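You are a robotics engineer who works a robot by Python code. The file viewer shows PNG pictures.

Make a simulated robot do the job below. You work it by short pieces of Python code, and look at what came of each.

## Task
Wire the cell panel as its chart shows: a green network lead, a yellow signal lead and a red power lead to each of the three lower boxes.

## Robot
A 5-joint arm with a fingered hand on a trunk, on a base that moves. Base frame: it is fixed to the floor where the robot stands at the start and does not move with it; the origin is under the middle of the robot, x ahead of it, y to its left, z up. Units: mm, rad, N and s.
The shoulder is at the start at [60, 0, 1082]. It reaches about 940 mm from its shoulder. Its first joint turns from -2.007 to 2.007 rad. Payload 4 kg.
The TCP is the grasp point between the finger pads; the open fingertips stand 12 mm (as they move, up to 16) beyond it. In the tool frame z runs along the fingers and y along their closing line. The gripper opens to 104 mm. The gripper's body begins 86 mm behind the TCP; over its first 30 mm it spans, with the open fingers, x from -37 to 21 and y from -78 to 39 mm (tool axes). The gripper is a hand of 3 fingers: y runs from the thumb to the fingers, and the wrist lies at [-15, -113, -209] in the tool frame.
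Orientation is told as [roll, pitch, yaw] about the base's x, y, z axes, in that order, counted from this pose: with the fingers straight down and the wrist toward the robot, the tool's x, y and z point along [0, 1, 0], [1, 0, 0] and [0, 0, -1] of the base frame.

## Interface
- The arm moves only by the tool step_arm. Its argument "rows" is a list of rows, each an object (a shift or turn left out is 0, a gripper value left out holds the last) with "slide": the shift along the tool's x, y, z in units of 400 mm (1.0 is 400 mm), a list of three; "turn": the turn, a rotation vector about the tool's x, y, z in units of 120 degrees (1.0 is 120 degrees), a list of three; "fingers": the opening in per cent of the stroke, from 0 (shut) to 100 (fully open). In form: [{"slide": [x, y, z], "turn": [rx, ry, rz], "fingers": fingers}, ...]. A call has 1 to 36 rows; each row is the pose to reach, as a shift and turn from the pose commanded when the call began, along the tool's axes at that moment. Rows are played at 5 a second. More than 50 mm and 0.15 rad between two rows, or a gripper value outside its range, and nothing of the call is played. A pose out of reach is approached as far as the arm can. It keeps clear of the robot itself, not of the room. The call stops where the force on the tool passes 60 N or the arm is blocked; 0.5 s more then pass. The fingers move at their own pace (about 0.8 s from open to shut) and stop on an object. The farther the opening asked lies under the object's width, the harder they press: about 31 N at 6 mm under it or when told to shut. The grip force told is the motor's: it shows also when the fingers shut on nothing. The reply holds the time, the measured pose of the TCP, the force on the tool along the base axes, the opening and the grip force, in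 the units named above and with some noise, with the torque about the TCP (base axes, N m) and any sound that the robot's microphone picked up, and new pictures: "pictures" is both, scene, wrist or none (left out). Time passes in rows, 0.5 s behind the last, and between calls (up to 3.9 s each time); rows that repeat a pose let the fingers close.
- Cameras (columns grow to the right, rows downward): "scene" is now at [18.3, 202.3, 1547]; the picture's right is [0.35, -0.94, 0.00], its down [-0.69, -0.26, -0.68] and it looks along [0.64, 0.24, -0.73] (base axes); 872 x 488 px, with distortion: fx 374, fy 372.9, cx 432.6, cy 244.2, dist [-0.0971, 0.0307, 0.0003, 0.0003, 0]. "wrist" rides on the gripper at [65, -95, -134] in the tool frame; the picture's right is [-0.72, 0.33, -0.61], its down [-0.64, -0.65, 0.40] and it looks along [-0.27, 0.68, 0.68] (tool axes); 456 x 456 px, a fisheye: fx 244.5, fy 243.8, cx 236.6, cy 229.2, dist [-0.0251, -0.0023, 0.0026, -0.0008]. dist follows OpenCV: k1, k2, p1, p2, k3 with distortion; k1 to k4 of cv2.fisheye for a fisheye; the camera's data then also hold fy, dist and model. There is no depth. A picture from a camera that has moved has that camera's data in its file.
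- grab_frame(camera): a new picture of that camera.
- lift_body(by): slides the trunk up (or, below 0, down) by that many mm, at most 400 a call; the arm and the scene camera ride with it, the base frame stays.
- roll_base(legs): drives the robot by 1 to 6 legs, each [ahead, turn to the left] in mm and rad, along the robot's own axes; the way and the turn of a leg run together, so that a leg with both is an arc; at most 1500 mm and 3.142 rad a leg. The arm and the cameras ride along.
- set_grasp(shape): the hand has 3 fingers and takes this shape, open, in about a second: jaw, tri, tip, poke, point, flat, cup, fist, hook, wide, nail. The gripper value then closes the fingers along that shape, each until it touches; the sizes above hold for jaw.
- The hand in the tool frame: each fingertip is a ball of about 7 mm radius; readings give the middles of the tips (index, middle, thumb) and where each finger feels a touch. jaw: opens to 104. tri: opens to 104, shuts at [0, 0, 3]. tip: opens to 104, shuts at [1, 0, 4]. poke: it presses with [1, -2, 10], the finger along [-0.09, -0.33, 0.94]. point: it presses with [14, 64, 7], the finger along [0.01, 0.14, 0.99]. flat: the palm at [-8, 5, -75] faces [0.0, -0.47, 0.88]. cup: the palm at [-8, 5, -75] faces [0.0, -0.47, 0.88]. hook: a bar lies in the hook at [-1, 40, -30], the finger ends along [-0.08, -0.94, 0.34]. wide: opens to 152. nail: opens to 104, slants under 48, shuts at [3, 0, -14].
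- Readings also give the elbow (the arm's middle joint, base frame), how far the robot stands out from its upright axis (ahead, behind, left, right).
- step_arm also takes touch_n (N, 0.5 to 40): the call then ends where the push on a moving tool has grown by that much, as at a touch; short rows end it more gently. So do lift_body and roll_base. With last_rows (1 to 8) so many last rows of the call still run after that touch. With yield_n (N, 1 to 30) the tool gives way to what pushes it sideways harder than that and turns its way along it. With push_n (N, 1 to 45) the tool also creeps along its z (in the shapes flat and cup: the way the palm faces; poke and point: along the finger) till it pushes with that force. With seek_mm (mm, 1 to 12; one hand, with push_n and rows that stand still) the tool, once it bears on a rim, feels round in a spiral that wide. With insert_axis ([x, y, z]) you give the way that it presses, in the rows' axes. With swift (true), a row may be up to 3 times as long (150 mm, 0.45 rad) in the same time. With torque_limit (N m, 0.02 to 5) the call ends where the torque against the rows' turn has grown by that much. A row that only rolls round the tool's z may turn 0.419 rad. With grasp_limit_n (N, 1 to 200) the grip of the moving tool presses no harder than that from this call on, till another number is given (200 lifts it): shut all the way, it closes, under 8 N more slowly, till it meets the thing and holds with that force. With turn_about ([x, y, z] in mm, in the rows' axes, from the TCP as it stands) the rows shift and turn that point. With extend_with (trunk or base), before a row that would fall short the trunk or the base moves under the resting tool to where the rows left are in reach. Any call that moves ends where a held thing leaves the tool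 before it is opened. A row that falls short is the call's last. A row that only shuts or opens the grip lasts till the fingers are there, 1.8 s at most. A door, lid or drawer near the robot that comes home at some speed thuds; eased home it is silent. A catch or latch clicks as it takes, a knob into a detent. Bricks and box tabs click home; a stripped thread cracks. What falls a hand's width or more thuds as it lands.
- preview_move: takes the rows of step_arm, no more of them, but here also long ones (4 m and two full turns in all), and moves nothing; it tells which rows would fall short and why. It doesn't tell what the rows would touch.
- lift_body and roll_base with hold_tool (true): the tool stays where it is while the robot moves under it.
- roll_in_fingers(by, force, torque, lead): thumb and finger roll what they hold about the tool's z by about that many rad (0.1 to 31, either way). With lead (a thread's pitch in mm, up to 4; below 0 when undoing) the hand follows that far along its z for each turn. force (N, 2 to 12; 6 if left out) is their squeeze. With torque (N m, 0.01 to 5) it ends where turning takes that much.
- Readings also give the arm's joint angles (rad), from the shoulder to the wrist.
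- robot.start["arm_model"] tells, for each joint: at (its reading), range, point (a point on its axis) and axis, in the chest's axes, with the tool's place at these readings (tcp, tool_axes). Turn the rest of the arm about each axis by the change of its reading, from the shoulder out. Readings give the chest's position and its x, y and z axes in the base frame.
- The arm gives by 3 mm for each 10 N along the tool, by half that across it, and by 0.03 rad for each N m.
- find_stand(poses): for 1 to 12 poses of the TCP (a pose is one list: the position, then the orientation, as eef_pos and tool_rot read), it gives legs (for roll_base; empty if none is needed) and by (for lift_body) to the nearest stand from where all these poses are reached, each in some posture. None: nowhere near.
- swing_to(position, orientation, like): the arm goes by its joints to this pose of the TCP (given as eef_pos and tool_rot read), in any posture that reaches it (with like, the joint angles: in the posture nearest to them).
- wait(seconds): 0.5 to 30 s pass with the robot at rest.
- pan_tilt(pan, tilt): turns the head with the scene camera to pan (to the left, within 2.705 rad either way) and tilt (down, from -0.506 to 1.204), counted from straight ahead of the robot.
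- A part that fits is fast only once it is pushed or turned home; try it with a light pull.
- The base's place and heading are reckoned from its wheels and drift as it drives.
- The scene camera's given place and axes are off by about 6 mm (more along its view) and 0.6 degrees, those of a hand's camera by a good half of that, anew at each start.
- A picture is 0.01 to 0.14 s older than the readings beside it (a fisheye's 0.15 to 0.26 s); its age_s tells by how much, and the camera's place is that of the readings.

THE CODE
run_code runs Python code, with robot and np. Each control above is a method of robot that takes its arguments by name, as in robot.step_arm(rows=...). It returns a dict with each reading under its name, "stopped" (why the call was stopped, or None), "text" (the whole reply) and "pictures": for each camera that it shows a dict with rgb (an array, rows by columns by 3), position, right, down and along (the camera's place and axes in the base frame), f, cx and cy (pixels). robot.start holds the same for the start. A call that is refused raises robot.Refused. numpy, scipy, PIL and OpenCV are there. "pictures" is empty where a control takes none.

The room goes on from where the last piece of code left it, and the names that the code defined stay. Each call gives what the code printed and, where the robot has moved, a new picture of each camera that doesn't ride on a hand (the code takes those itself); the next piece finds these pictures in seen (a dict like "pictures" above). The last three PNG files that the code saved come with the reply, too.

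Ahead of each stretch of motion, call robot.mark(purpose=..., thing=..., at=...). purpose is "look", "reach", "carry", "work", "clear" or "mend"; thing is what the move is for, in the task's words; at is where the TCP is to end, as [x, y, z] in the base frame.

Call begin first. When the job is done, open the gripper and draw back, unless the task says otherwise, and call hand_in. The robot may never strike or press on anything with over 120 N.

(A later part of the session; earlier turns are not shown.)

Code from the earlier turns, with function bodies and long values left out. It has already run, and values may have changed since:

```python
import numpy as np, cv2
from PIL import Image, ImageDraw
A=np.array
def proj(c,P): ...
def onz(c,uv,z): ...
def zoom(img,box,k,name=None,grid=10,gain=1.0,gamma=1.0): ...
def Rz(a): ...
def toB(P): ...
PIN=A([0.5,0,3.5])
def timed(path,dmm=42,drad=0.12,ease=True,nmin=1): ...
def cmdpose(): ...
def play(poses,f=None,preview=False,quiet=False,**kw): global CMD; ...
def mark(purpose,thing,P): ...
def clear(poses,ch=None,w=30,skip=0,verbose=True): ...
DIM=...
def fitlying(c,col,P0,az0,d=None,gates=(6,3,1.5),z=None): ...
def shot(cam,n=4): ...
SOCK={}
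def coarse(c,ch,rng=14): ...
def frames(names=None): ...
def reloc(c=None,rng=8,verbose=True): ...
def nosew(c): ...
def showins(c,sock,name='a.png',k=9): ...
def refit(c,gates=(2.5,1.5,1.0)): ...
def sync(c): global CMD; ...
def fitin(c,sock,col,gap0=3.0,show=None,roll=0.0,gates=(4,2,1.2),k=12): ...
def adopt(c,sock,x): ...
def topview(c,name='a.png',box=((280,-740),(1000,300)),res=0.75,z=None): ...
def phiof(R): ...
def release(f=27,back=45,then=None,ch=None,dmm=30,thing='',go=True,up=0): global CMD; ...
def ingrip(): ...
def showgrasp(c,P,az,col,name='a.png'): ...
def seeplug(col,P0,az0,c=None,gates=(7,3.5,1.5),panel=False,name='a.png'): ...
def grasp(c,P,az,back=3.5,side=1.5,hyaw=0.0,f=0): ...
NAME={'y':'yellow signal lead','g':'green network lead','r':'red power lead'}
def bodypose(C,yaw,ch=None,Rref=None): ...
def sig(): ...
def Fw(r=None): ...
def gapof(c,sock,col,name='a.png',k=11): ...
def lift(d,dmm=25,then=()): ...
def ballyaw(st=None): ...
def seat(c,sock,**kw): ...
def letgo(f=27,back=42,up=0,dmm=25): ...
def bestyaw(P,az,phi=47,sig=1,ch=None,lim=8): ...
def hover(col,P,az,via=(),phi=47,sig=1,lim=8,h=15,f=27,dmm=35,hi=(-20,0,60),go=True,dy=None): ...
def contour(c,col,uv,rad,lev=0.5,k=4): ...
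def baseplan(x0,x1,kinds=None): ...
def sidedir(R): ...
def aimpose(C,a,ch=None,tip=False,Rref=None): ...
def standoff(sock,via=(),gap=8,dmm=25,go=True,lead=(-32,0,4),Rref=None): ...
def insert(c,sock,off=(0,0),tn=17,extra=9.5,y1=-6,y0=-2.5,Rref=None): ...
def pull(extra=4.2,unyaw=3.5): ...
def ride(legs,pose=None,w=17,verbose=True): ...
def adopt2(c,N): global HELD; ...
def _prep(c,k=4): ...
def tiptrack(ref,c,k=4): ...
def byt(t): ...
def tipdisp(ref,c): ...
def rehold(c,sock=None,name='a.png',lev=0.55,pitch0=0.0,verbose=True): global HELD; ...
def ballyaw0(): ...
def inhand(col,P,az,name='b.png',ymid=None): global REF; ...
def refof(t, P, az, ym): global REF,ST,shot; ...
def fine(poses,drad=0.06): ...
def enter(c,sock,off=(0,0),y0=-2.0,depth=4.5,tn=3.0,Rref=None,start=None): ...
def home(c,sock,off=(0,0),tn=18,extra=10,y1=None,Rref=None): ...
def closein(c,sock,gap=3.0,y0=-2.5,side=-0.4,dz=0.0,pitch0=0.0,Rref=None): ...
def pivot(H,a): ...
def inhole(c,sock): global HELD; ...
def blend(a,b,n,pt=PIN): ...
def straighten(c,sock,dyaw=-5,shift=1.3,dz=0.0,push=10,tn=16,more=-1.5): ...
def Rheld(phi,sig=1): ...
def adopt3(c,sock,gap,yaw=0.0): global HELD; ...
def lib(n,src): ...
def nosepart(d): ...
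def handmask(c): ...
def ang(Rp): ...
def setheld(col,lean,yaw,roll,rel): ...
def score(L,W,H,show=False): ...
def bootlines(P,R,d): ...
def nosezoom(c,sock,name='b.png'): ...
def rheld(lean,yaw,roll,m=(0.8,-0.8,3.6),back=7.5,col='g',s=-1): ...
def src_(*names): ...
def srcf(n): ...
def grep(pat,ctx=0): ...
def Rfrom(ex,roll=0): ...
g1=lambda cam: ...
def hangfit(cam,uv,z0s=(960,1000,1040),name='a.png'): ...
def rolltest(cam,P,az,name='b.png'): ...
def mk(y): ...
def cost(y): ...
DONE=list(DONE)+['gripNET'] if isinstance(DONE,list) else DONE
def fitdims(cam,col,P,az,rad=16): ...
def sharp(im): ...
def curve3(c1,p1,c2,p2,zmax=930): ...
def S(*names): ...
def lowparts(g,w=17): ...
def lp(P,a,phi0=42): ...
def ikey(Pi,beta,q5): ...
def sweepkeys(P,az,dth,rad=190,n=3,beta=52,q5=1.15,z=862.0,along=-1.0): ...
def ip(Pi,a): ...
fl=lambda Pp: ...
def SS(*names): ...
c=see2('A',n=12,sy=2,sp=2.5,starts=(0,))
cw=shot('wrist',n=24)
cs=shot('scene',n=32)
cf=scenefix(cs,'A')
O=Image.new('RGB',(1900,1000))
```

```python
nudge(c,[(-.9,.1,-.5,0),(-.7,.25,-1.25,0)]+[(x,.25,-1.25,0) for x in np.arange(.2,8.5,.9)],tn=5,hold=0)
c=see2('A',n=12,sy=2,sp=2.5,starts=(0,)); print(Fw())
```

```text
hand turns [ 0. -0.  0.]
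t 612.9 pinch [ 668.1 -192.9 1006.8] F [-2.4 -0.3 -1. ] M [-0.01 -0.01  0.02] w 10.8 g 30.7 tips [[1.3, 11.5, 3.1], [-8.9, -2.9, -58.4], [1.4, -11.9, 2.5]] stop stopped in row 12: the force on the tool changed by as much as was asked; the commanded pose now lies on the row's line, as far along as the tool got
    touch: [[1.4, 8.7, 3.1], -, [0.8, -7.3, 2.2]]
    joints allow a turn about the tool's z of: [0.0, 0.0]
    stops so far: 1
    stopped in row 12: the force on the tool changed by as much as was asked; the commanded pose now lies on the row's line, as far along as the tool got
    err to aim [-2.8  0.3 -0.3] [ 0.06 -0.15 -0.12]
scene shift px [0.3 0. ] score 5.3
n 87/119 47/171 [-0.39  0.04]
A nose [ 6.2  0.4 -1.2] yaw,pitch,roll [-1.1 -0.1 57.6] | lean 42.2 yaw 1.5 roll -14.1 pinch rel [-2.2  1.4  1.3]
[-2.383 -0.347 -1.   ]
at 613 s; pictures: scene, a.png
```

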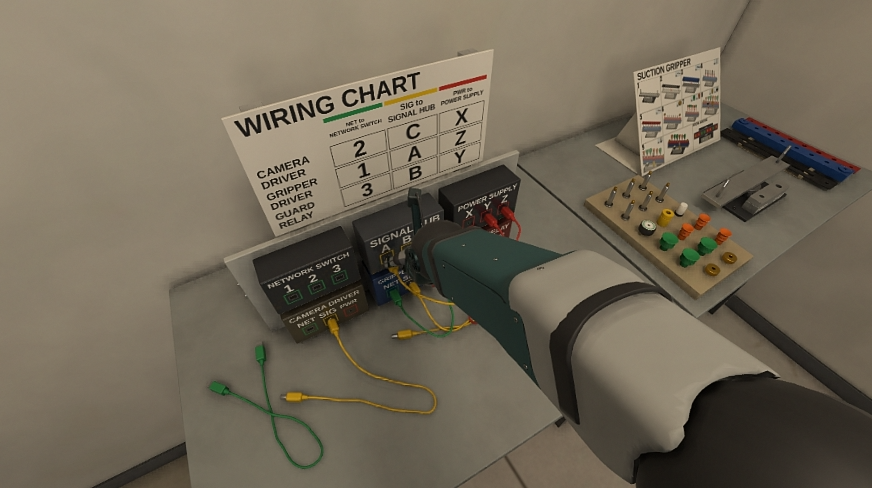

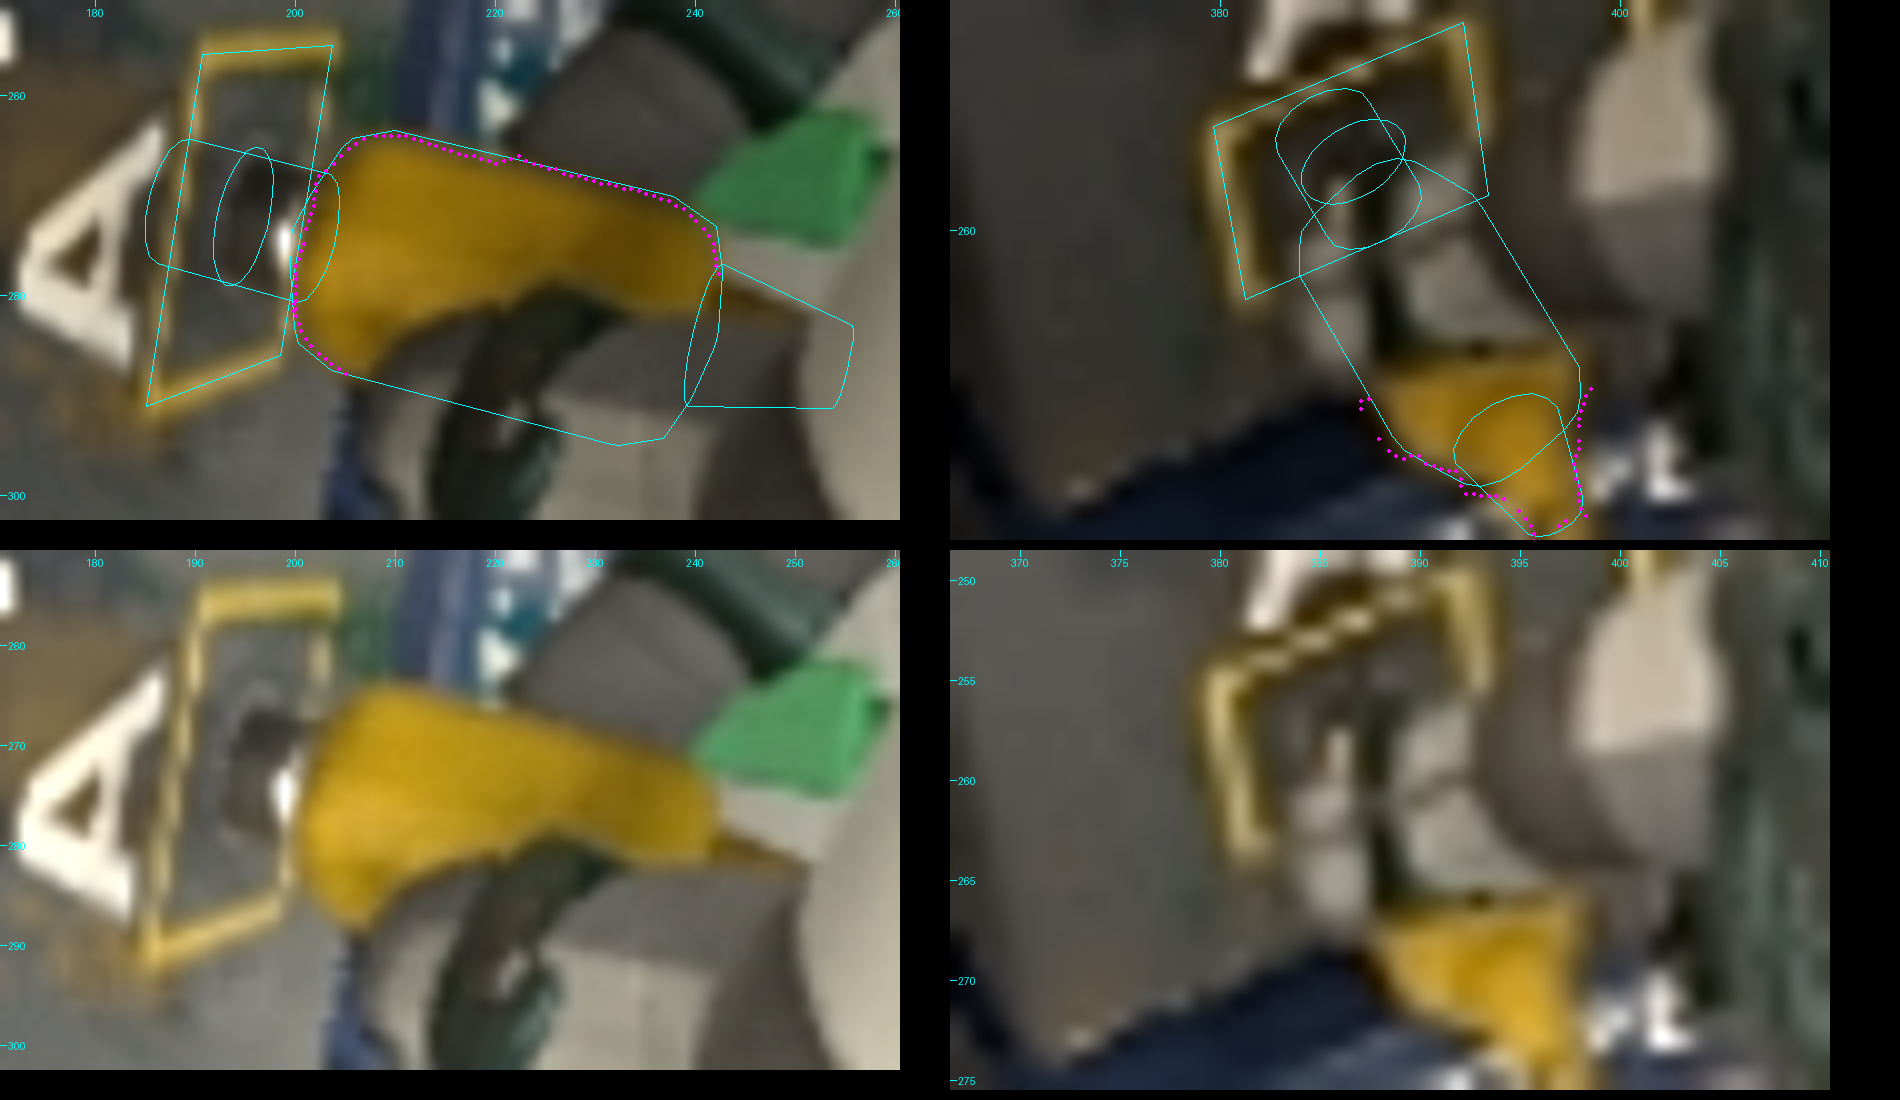

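```python
ok,c=presshome(c,'A',dv=-.2,dz=.6,turn=4.5,tn=17,L=16.5)
```

```text
hand turns [ 2.5 -0.2 -3.8]
t 615.8 pinch [ 677.8 -194.4 1008.5] F [-17.   -1.5  -0.1] M [ 0.02  0.13 -0.04] w 11.0 g 30.9 tips [[0.0, 12.4, 3.9], [-8.9, -2.9, -58.4], [-2.0, -10.8, 2.4]] stop None
    touch: [[0.3, 9.0, 3.4], -, [-2.1, -6.0, 2.0]]
    joints allow a turn about the tool's z of: [0.0, 0.0]
    heard: snap
    stops so far: 1
    err to aim [-6.8 -1.5 -0. ] [-0.05 -0.07  0.04]
snap
t 616.9 pinch [ 675.6 -193.3 1009.5] F [ 0.  -0.9 -1.4] M [ 0.    0.05 -0.04] w 11.1 g 30.8 tips [[0.0, 12.4, 3.9], [-8.9, -2.9, -58.4], [-0.6, -10.6, 2.4]] stop None
    touch: [[0.4, 9.7, 2.7], -, [-1.5, -6.0, 2.0]]
    joints allow a turn about the tool's z of: [0.0, 0.0]
    stops so far: 1
    err to aim [6.9 1.4 1. ] [ 0.26 -0.34 -0.53]
pull [ 0.  -0.9 -1.4]
scene shift px [0.2 0.2] score 4.7
n 85/146 54/161 [-0.2   0.16]
A nose [11.9  0.4 -1.2] yaw,pitch,roll [ 0.3  0.9 53.4] | lean 44.2 yaw 5.0 roll -8.2 pinch rel [-0.7  2.4  2.2]
at 617 s; pictures: scene, a.png
```

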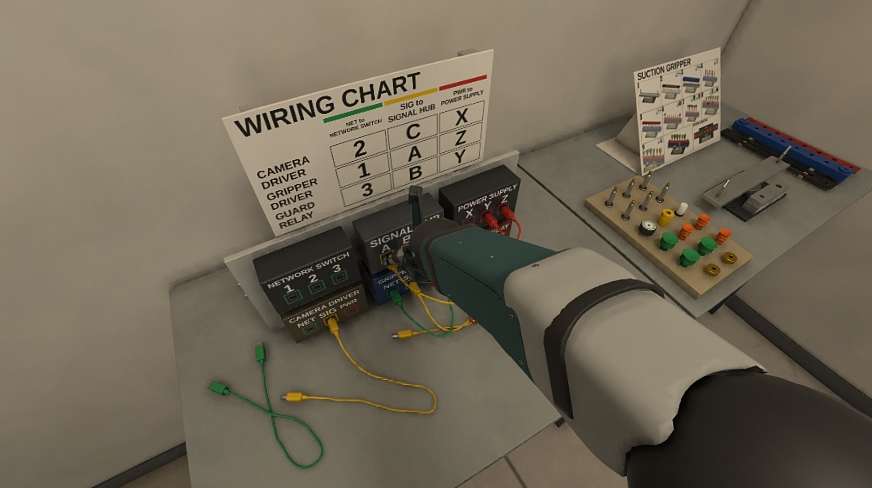

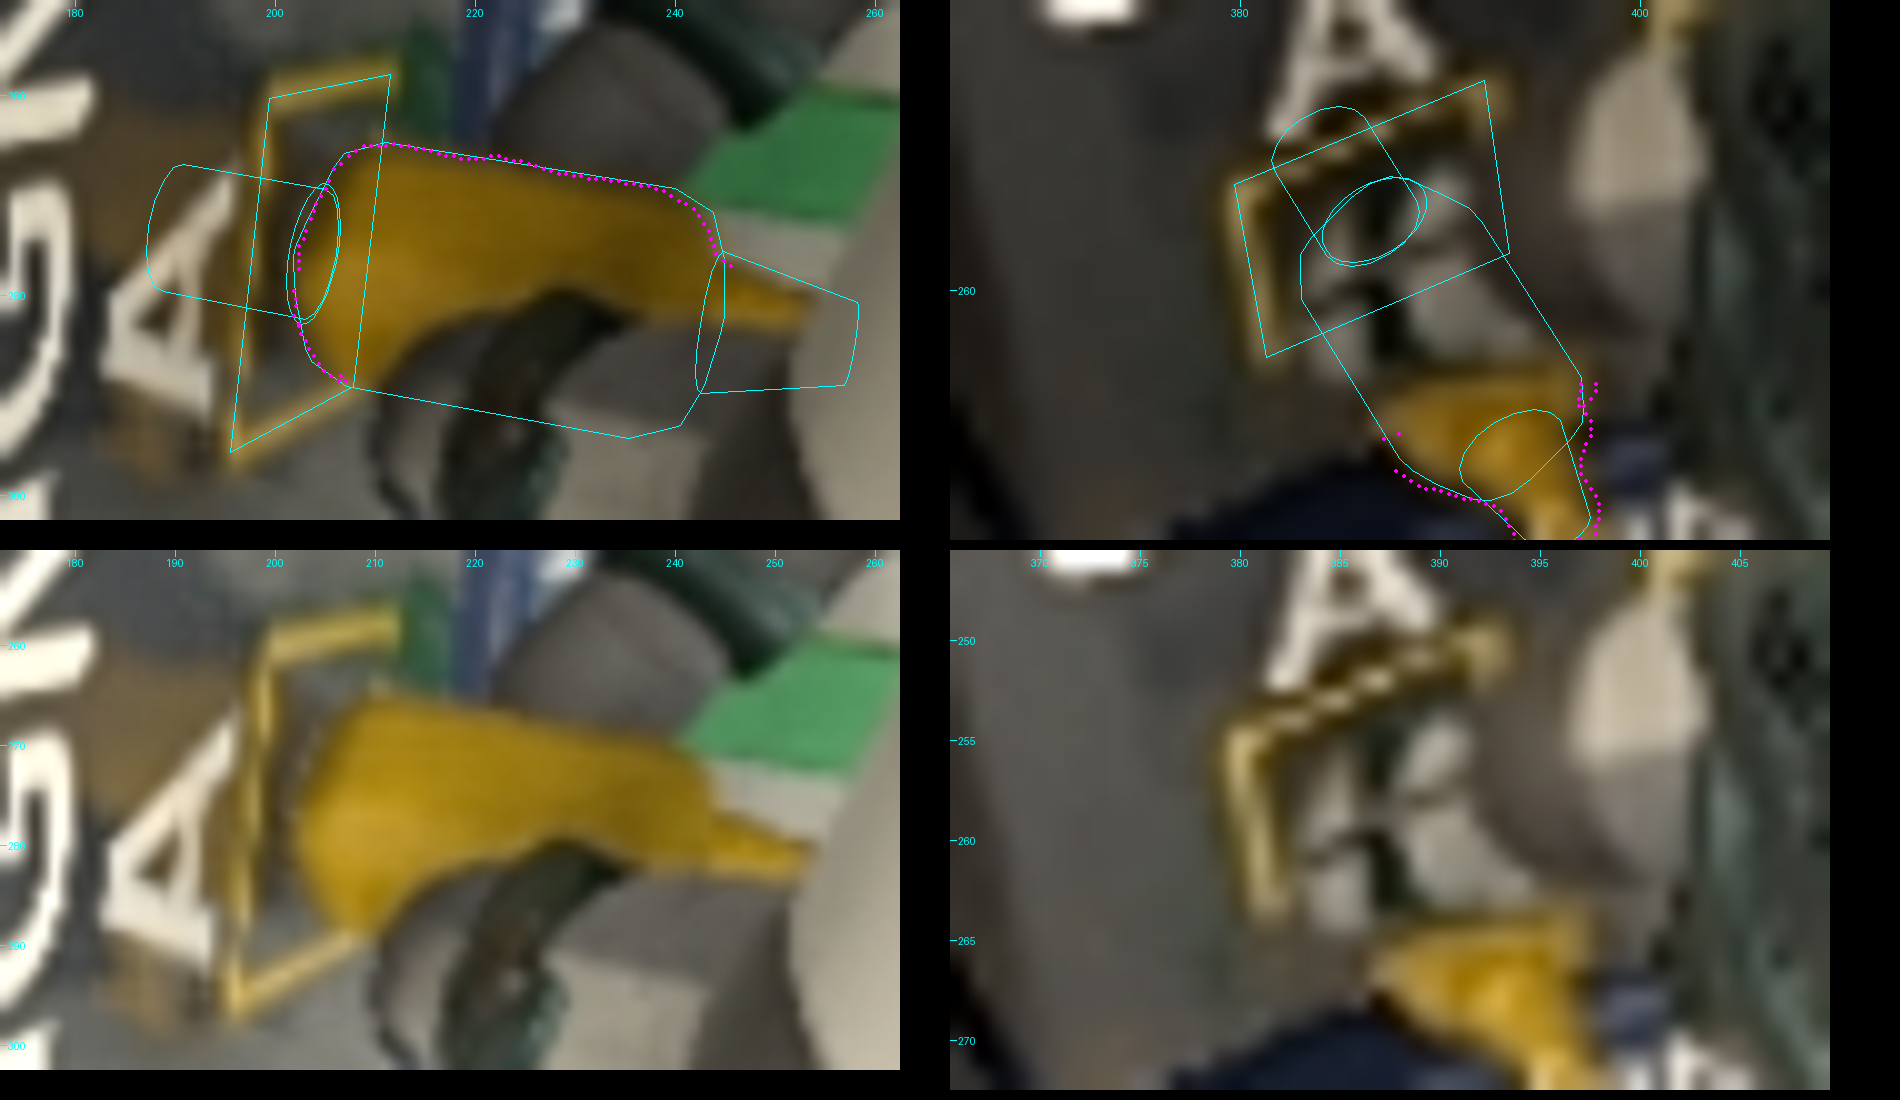

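```python
r=tug(unroll=1.5,want=6)
c=see2('A',n=8,sy=3,sp=3,starts=(0,))
cf=c['cf']
for nm,uv,a in (('Y1a',(295,398),62),('Y3a',(404,334),72)):
    P=onz(cf,A(uv,float),858); Q,a,K,e=fitlying(cf,'y',P,np.radians(a),gates=(2.5,1.5,1)); print(nm,Q.round(1),round(np.degrees(a),1),len(K),round(e,2))
zoom(cf,(270,230,520,430),7,'b.png',20,gain=1.4)
```

```text
t 617.9 pinch [ 674.5 -192.8 1008.9] F [ 4.6 -0.3 -1.1] M [0.01 0.06 0.06] w 11.0 g 31.1 tips [[1.8, 12.9, 3.9], [-8.9, -2.9, -58.4], [0.0, -10.9, 2.4]] stop None
    touch: [[0.2, 9.0, 2.4], -, [-0.6, -7.3, 2.0]]
    joints allow a turn about the tool's z of: [0.0, 0.0]
    stops so far: 1
    err to aim [ 1.9  0.3 -0. ] [-0.35 -0.23  0.2 ]
pull [ 4.6 -0.3 -1.1]
scene shift px [0.4 0.2] score 4.8
n 91/150 64/182 [-0.26  0.28]
A nose [12.   0.  -0.3] yaw,pitch,roll [-0.3  1.9 52.9] | lean 42.5 yaw 3.6 roll -9.0 pinch rel [-1.7  1.8  1.6]
Y1a [591.   58.2 858.2] 63.3 70 0.34
Y3a [ 607.4 -177.2  858.2] 70.1 65 0.25
at 618 s; pictures: scene, a.png, b.png
```

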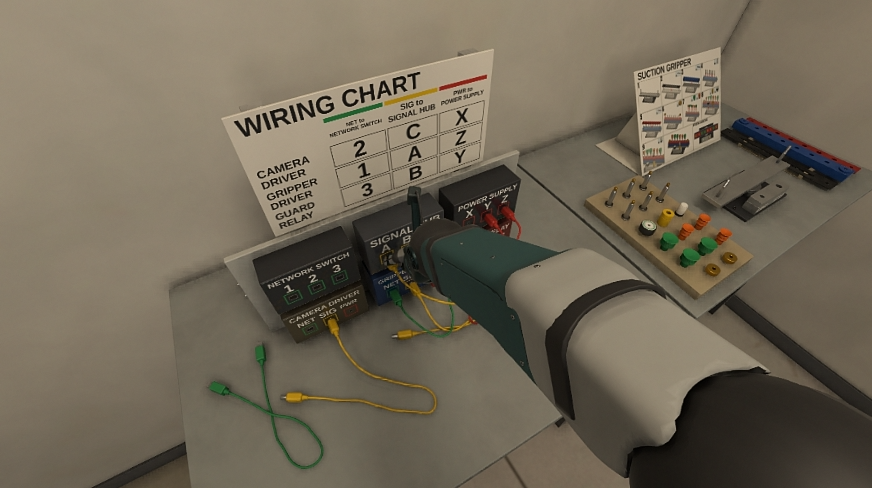

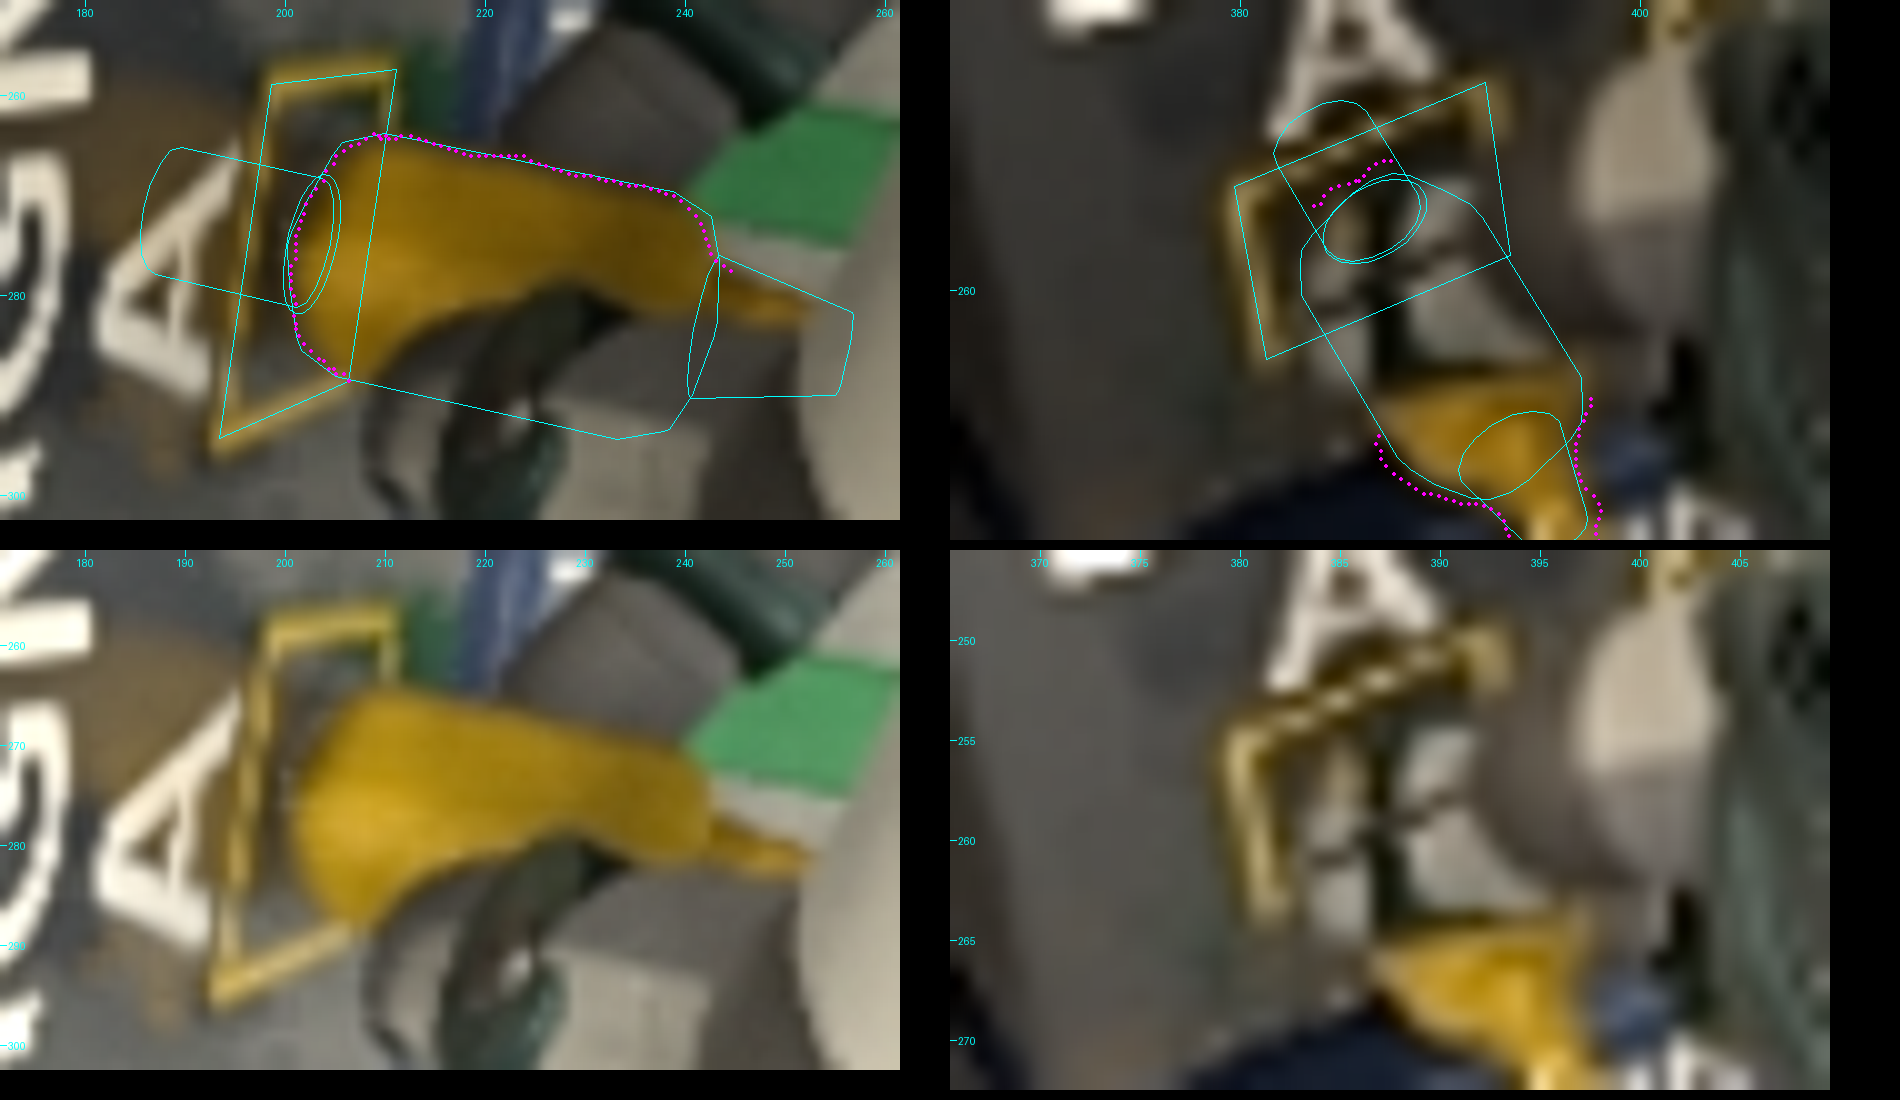

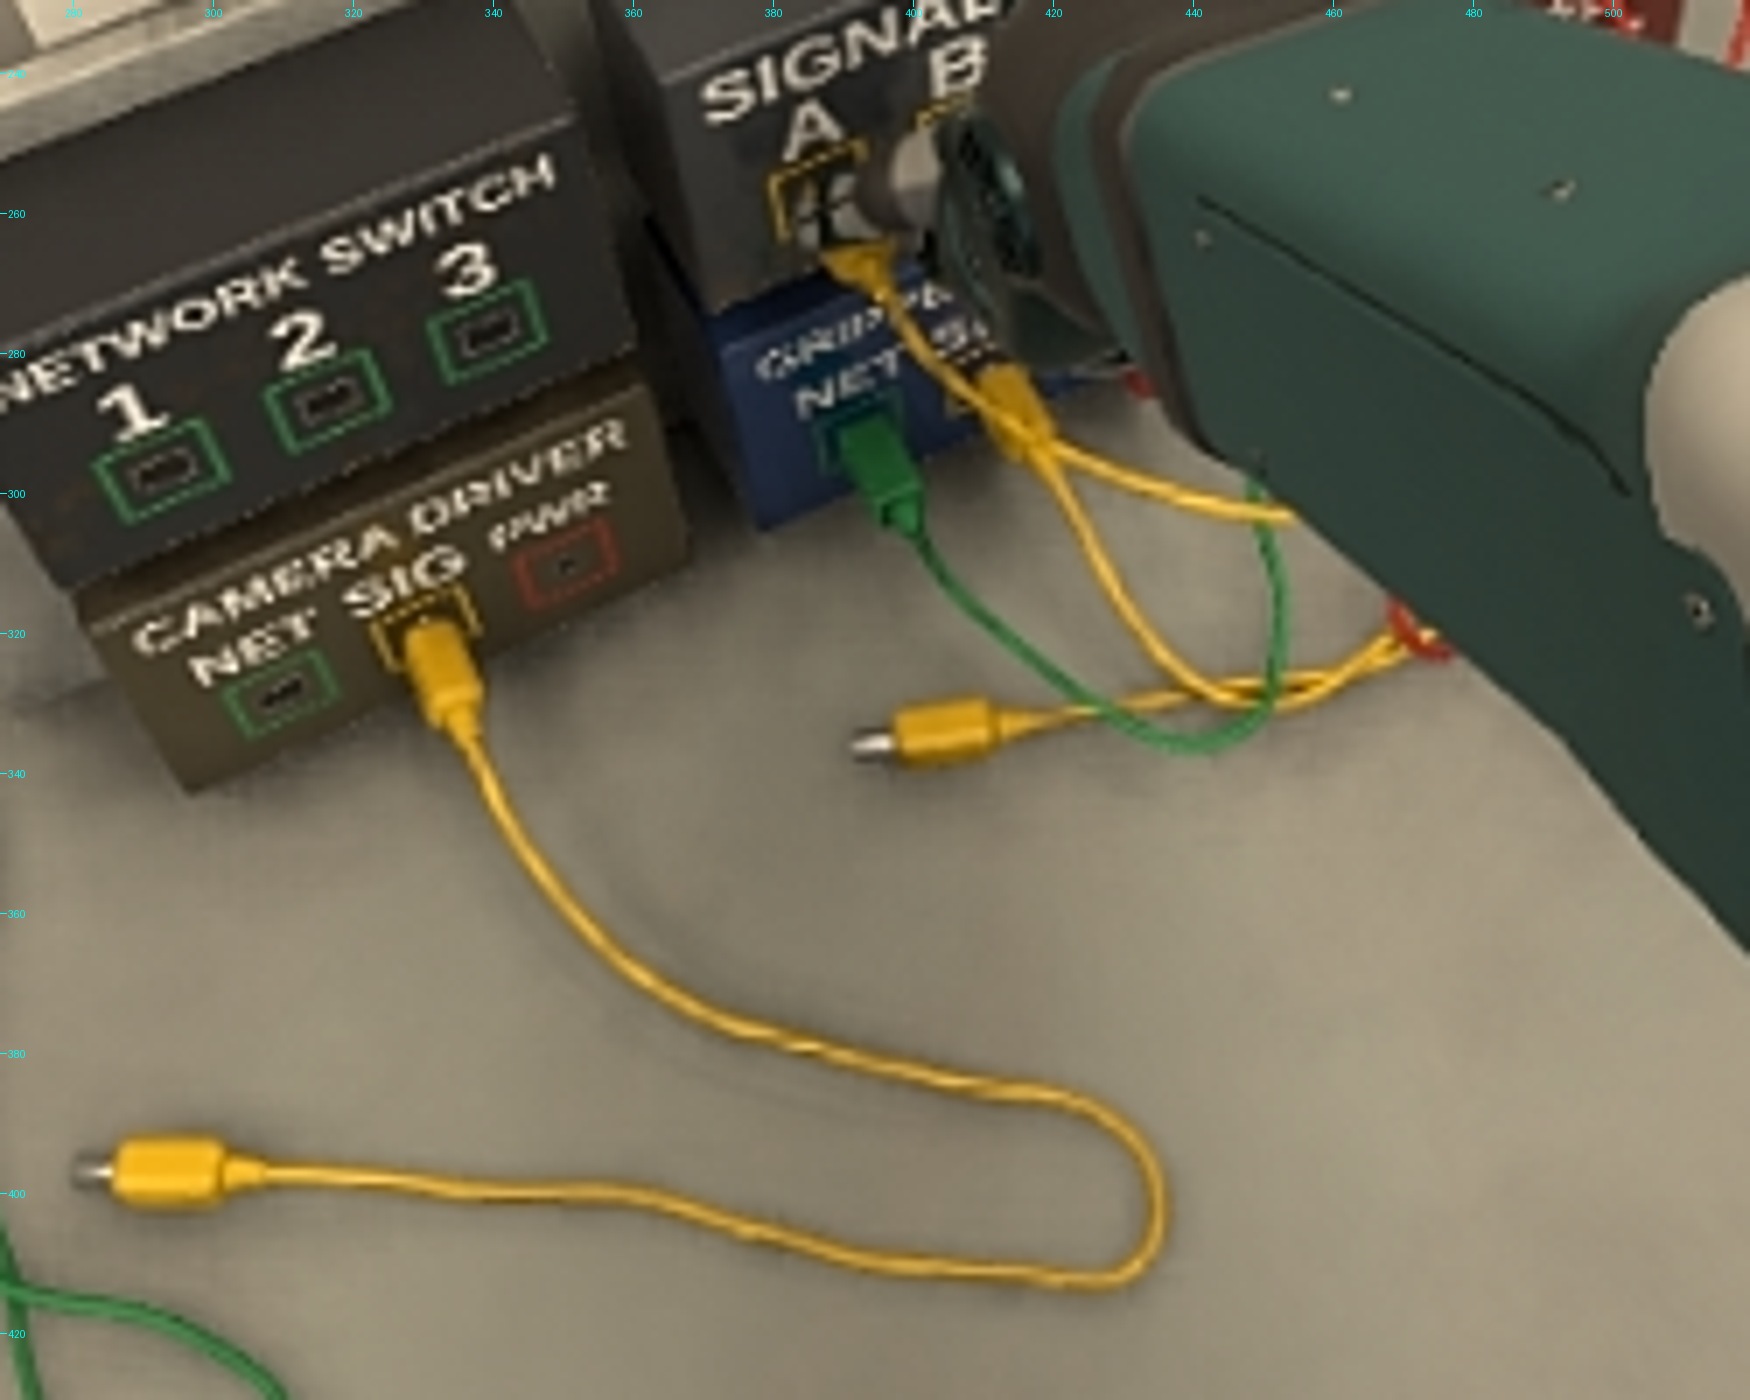

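```python
DONE.append('A'); sync(c)
P=A([607.4,-177.2,858.2]); azd=70
g=lp(P+dirn(azd,0)*24+[-3,0,24],azd+1,15); kh=key5(g); print(kh.round(2),leanof(g[1],1))
keys=[(606,-195,1078,60,1.6),(572,-122,1030,55,.95),(596,-122,935,51,.5),kh]
pa=letoff(keys,go=False,dmm=36)
r=letoff(keys,dmm=36)
c,P,az=seeplug('y',P,azd,panel=True,spread=(0,-8,8),gates=(4,2.5,1.5))
zoom(c,(120,130,360,370),6,'b.png',20,gain=1.4)
```

```text
[ 612.61 -154.65  882.2    51.06    0.37] 13.105656332483292
clear {'table': (25.6, 16, 1), 'boxes': (31.0, 16, 4)} qmargin 0.49 reach 0.697
18 rows
clear {'table': (25.6, 16, 1), 'boxes': (31.0, 16, 4)} qmargin 0.49 reach 0.697
18 rows
t 623.0 pinch [ 610.7 -154.8  882. ] F [-0.7  0.2 -1. ] M [-0.04  0.   -0.03] w 28.0 g 0.0 tips [[0.5, 20.6, 4.9], [-7.7, -4.0, -48.3], [-0.1, -22.2, 2.4]] stop None
    joints allow a turn about the tool's z of: [0.0, 0.0]
    stops so far: 1
    err to aim [-1.9 -0.1 -0.2] [ 0.09  0.03 -0.16]
panel n 229 med px 0.07 shift [-0.5  0.7  1.5] rot [-0.12 -0.03 -0.01] sd [0.13 0.15 0.18]
plug [ 606.8 -176.7  858.2] az 70.4 n 34 e 0.31 pinch rel [23.3  5.9 24.4] phi 13.0 hand az 70.7
at 623 s; pictures: scene, a.png, b.png
```

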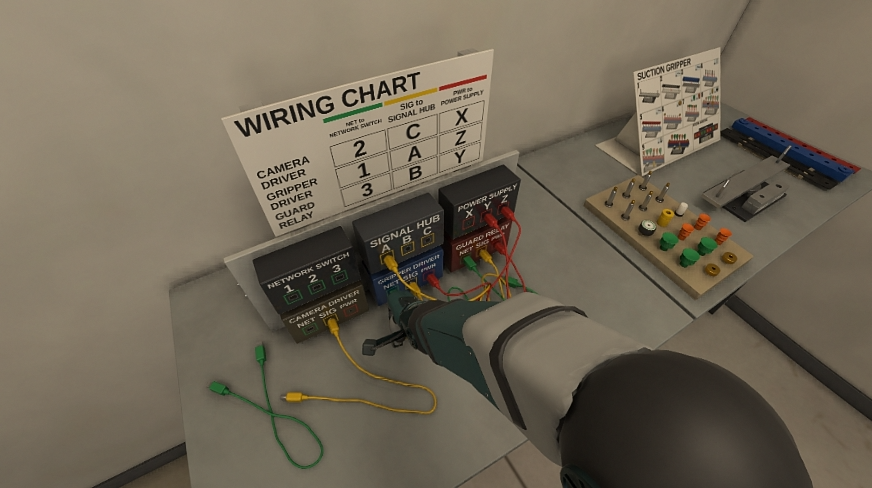

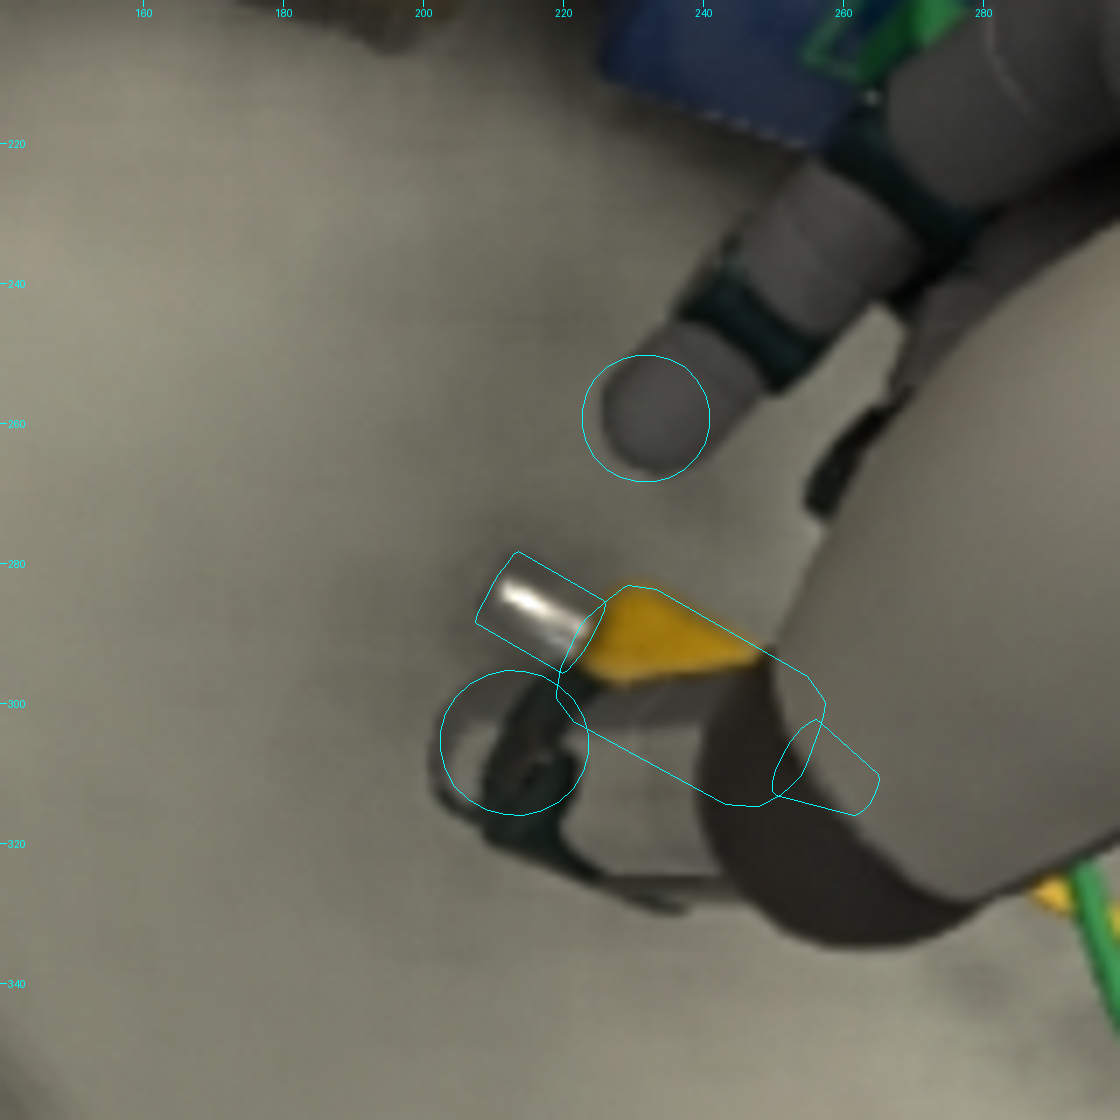

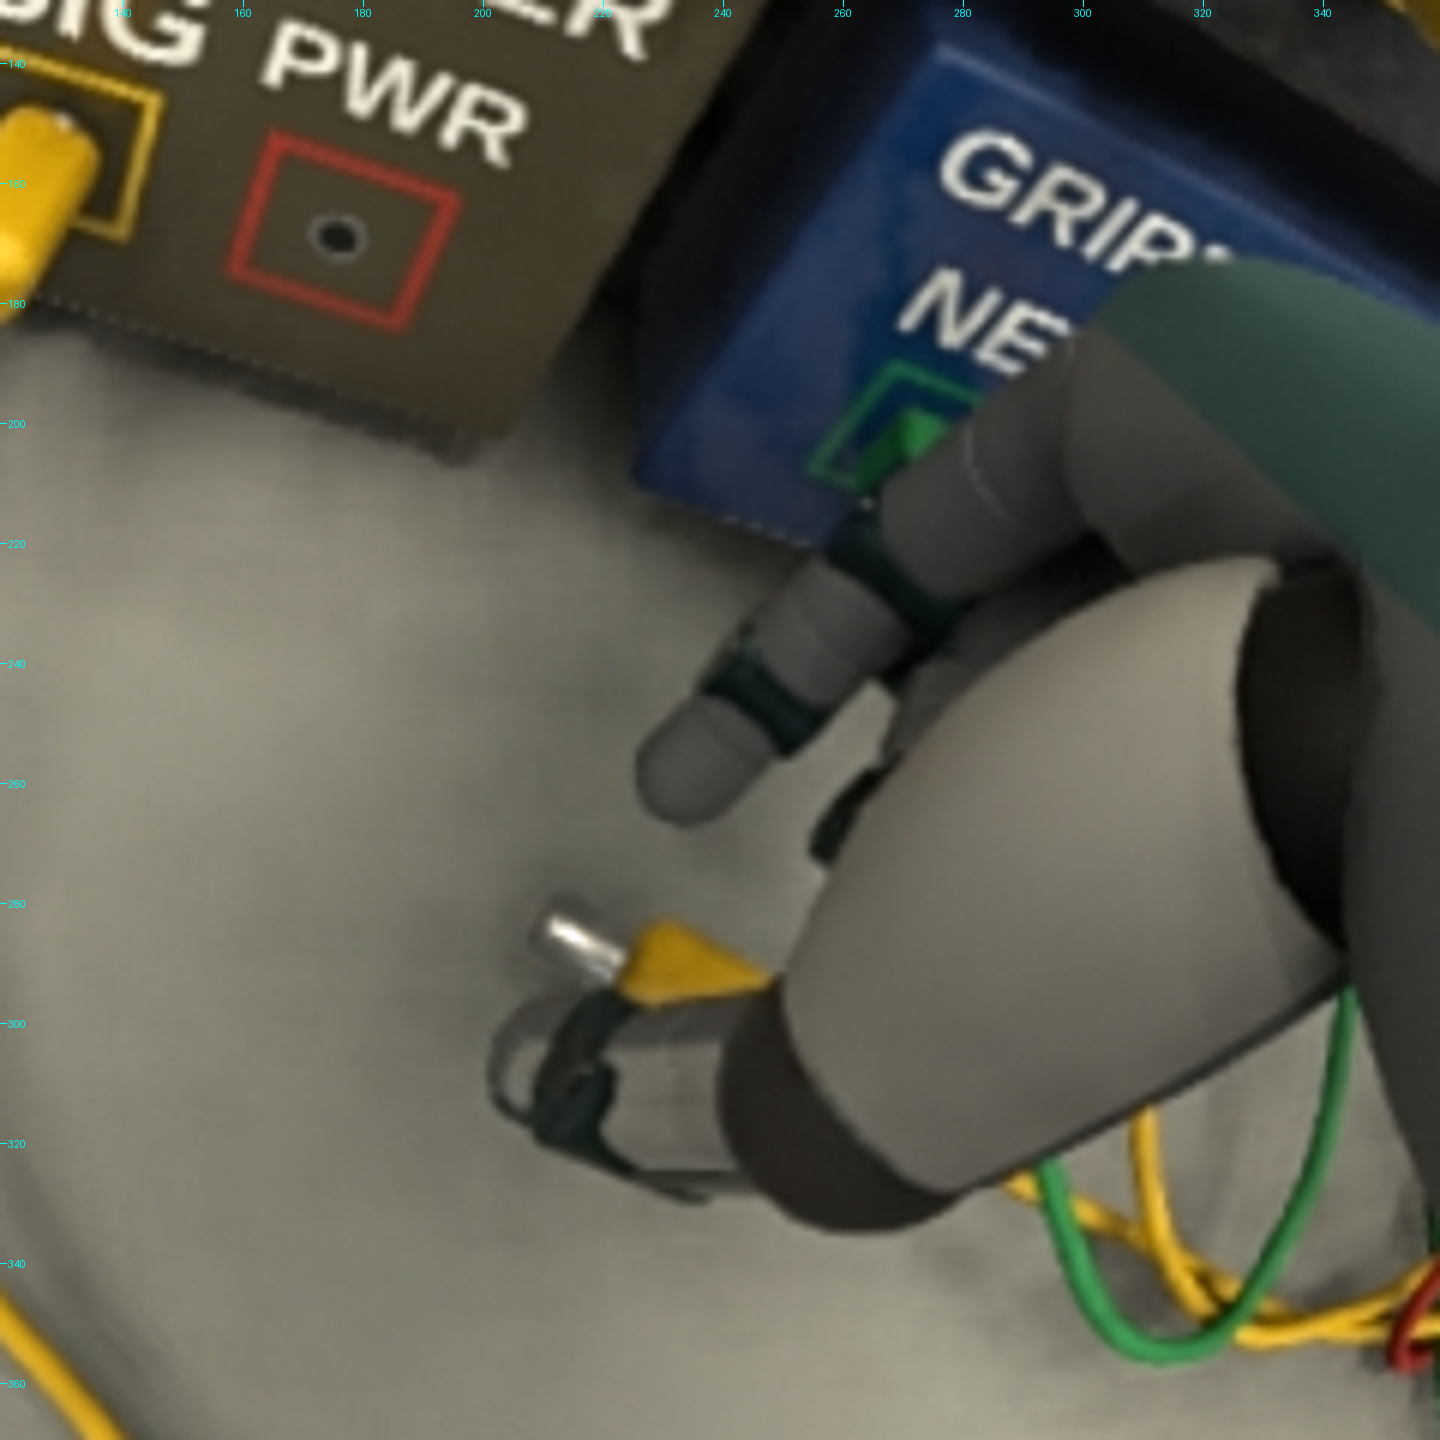

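```python
sync(c); Rp=Rz(az); ad=np.degrees(az)
keys=[key5(lp(np.r_[(P+Rp@A([x,y,0]))[:2],z],ad+2.0,14)) for x,y,z in ((21,1.5,868),(11,.7,861.5),(-2.3,.4,860.3))]
pa=timed(path5(keys),dmm=6.5); clear(pa,w=24); print(len(pa))
mark('reach',NAME['y'],P); r=play(pa,f=24,touch_n=4)
c,P,az=seeplug('y',P,ad,panel=True,spread=(0,),gates=(4,2.5,1.5))
```

```text
clear {'table': (3.7, 7, 1), 'boxes': (32.0, 3, 4)} qmargin 0.56 reach 0.658
9
t 625.2 pinch [ 608.8 -167.7  863.9] F [-1.1  1.5  1.3] M [-0.09 -0.05  0.04] w 26.3 g 0.1 tips [[0.2, 18.6, 3.8], [-8.3, -4.2, -46.7], [-0.1, -22.1, 2.9]] stop stopped in row 8: the force on the tool changed by as much as was asked; the commanded pose now lies on the row's line, as far along as the tool got
    joints allow a turn about the tool's z of: [0.0, 0.0]
    stops so far: 1
    stopped in row 8: the force on the tool changed by as much as was asked; the commanded pose now lies on the row's line, as far along as the tool got
    err to aim [ 3.1 10.9  3.6] [ 0.54 -0.35  0.23]
panel n 173 med px 0.06 shift [-0.3 -1.3 -2.2] rot [-0.15  0.03 -0.06] sd [0.13 0.17 0.26]
plug [ 606.9 -177.   858.2] az 65.7 n 71 e 0.38 pinch rel [8.9 1.9 2.4] phi 10.5 hand az 72.5
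at 625 s; pictures: scene, a.png
```

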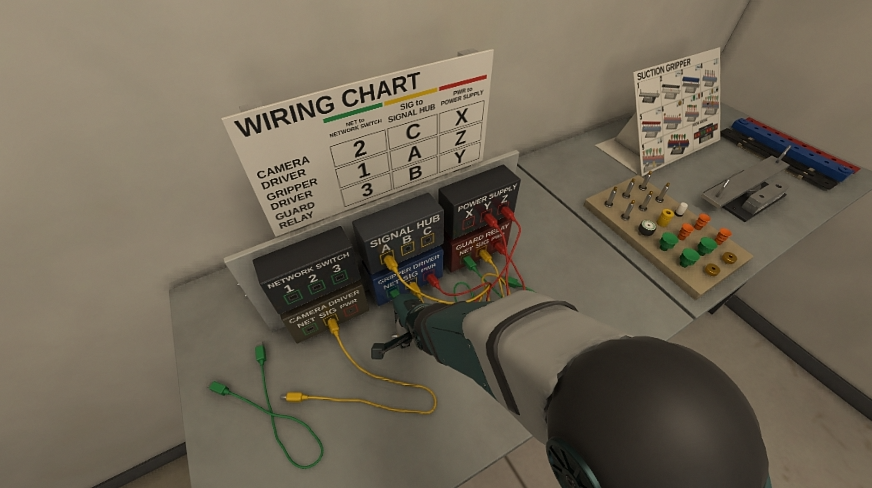

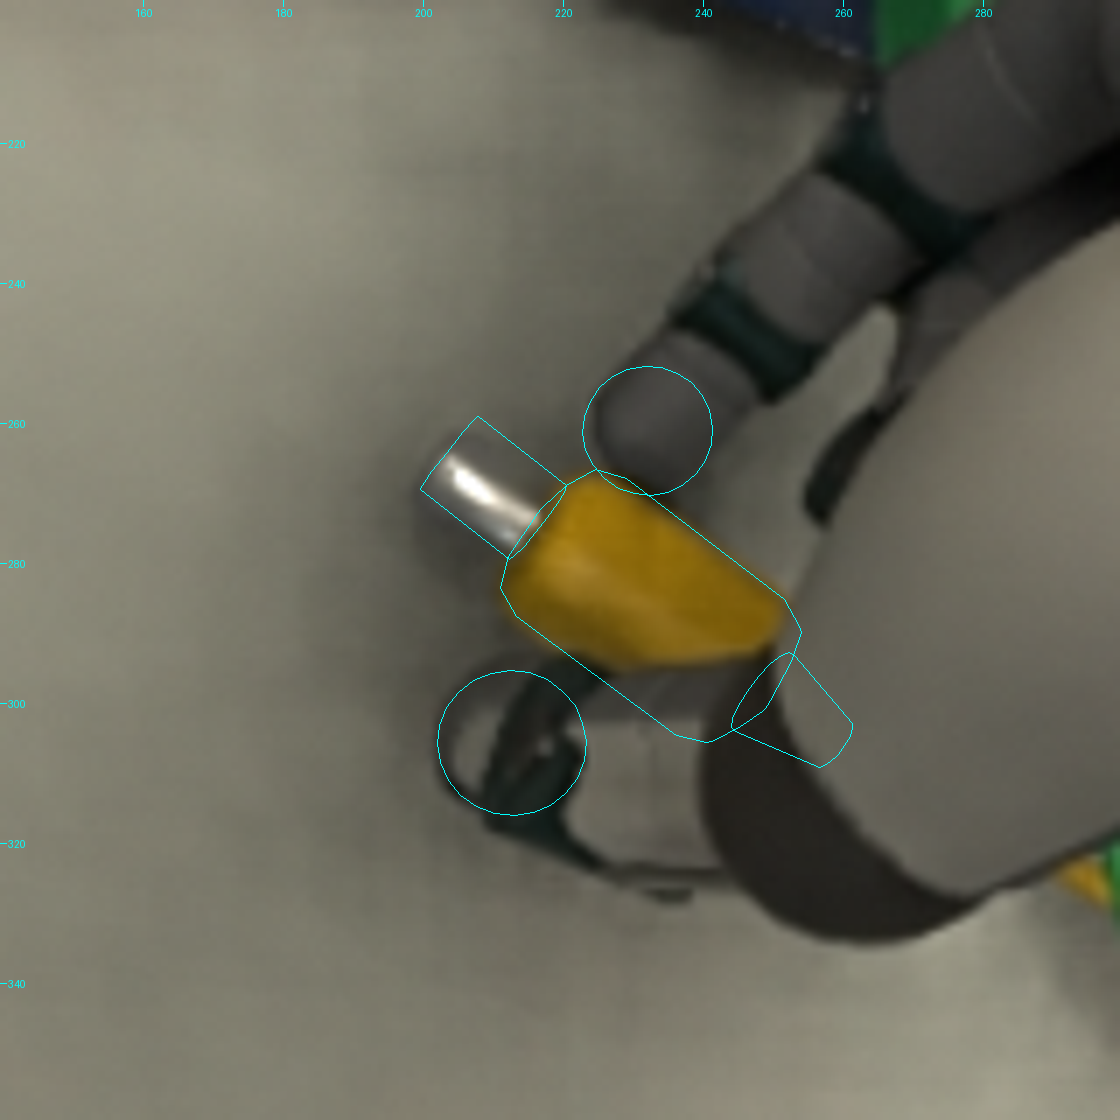

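```python
lib(65,'''
def flatpath(keys,az0,sig=1,dmm=14,drad=.1):
    """level pinch through keys (u,v,z,lean)"""
    p,R=cmdpose(); K=A([np.r_[p+R@PIN,leanof(R,sig)]]+[list(k) for k in keys],float)
    s=np.r_[0,np.cumsum([max(np.linalg.norm(b[:3]-a[:3]),2*abs(b[3]-a[3]),1e-3)**.8 for a,b in zip(K,K[1:])])]; F=PchipInterpolator(s,K); path=[(p,R)]; az=az0
    for k in F(np.linspace(0,s[-1],60))[1:]:
        a,b,az=flatpose(k[:3],k[3],az,sig); path.append((a,b))
    pa=timed(path,dmm=dmm,drad=drad); b,qm,rm=clear(pa,w=17); print(len(pa),'rows, az -> %.1f'%az)
    assert qm>.02 and rm<.99 and min(v[0] for k,v in b.items() if k!='table')>4
    return pa,az
''')
sync(c); p,R=cmdpose(); P0=p+R@PIN
g=lp(P0+[1.0,-.5,-.8],70.5,12); r=play([g,g,g],f=[24,0,0],grasp_limit_n=9)
pa,azn=flatpath([(611,-140,860.3,18),(622,-106,860.6,40),(620,-116,860.8,50)],70)
mark('carry',NAME['y'],pa[-1][0]); r=play(pa)
c,P,az=seeplug('y',A([613,-123.]),50,panel=True,spread=(0,-12,12,24)); cs=shot('scene',n=8); cf=scenefix(cs); zoom(cf,(300,230,540,430),7,'b.png',20,gain=1.4)
```

```text
t 626.8 pinch [ 610.2 -168.3  859.3] F [1.2 2.1 2.9] M [-0.05 -0.04  0.02] w 9.5 g 9.5 tips [[-0.1, 12.4, 3.8], [-8.7, -3.0, -52.8], [-0.2, -13.4, 3.3]] stop None
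    mean force: [-0.67, 1.88, 2.67]
    touch: [[0.8, 7.9, 4.2], -, [0.4, -7.4, 3.1]]
    joints allow a turn about the tool's z of: [0.0, 0.0]
    stops so far: 1
    err to aim [ 0.4  0.3 -0.5] [ 0.03  0.11 -0.2 ]
clear {'table': (3.3, 0, 1), 'boxes': (38.6, 0, 4)} qmargin 0.43 reach 0.653
11 rows, az -> 44.9
t 629.8 pinch [ 619.4 -115.4  861.3] F [ 0.  -0.3  1.2] M [-0.04  0.05  0.02] w 8.6 g 8.7 tips [[1.8, 11.0, 3.7], [-9.1, -3.1, -58.8], [-0.7, -10.9, 4.0]] stop None
    touch: [[0.2, 8.3, 3.9], -, [-0.4, -8.5, 2.7]]
    joints allow a turn about the tool's z of: [0.0, 0.0]
    stops so far: 1
    err to aim [-0.6  0.6  0.6] [ 0.3   0.51 -0.2 ]
panel n 295 med px 0.06 shift [1.5 2.1 0.8] rot [-0.03  0.18 -0.3 ] sd [0.1  0.13 0.21]
plug [ 615.3 -123.3  858.2] az 56.7 n 51 e 0.33 pinch rel [10.4  0.6  3.4] phi 49.7 hand az 44.5
scene shift px [0.6 0.2] score 7.1
at 630 s; pictures: scene, a.png, b.png
```

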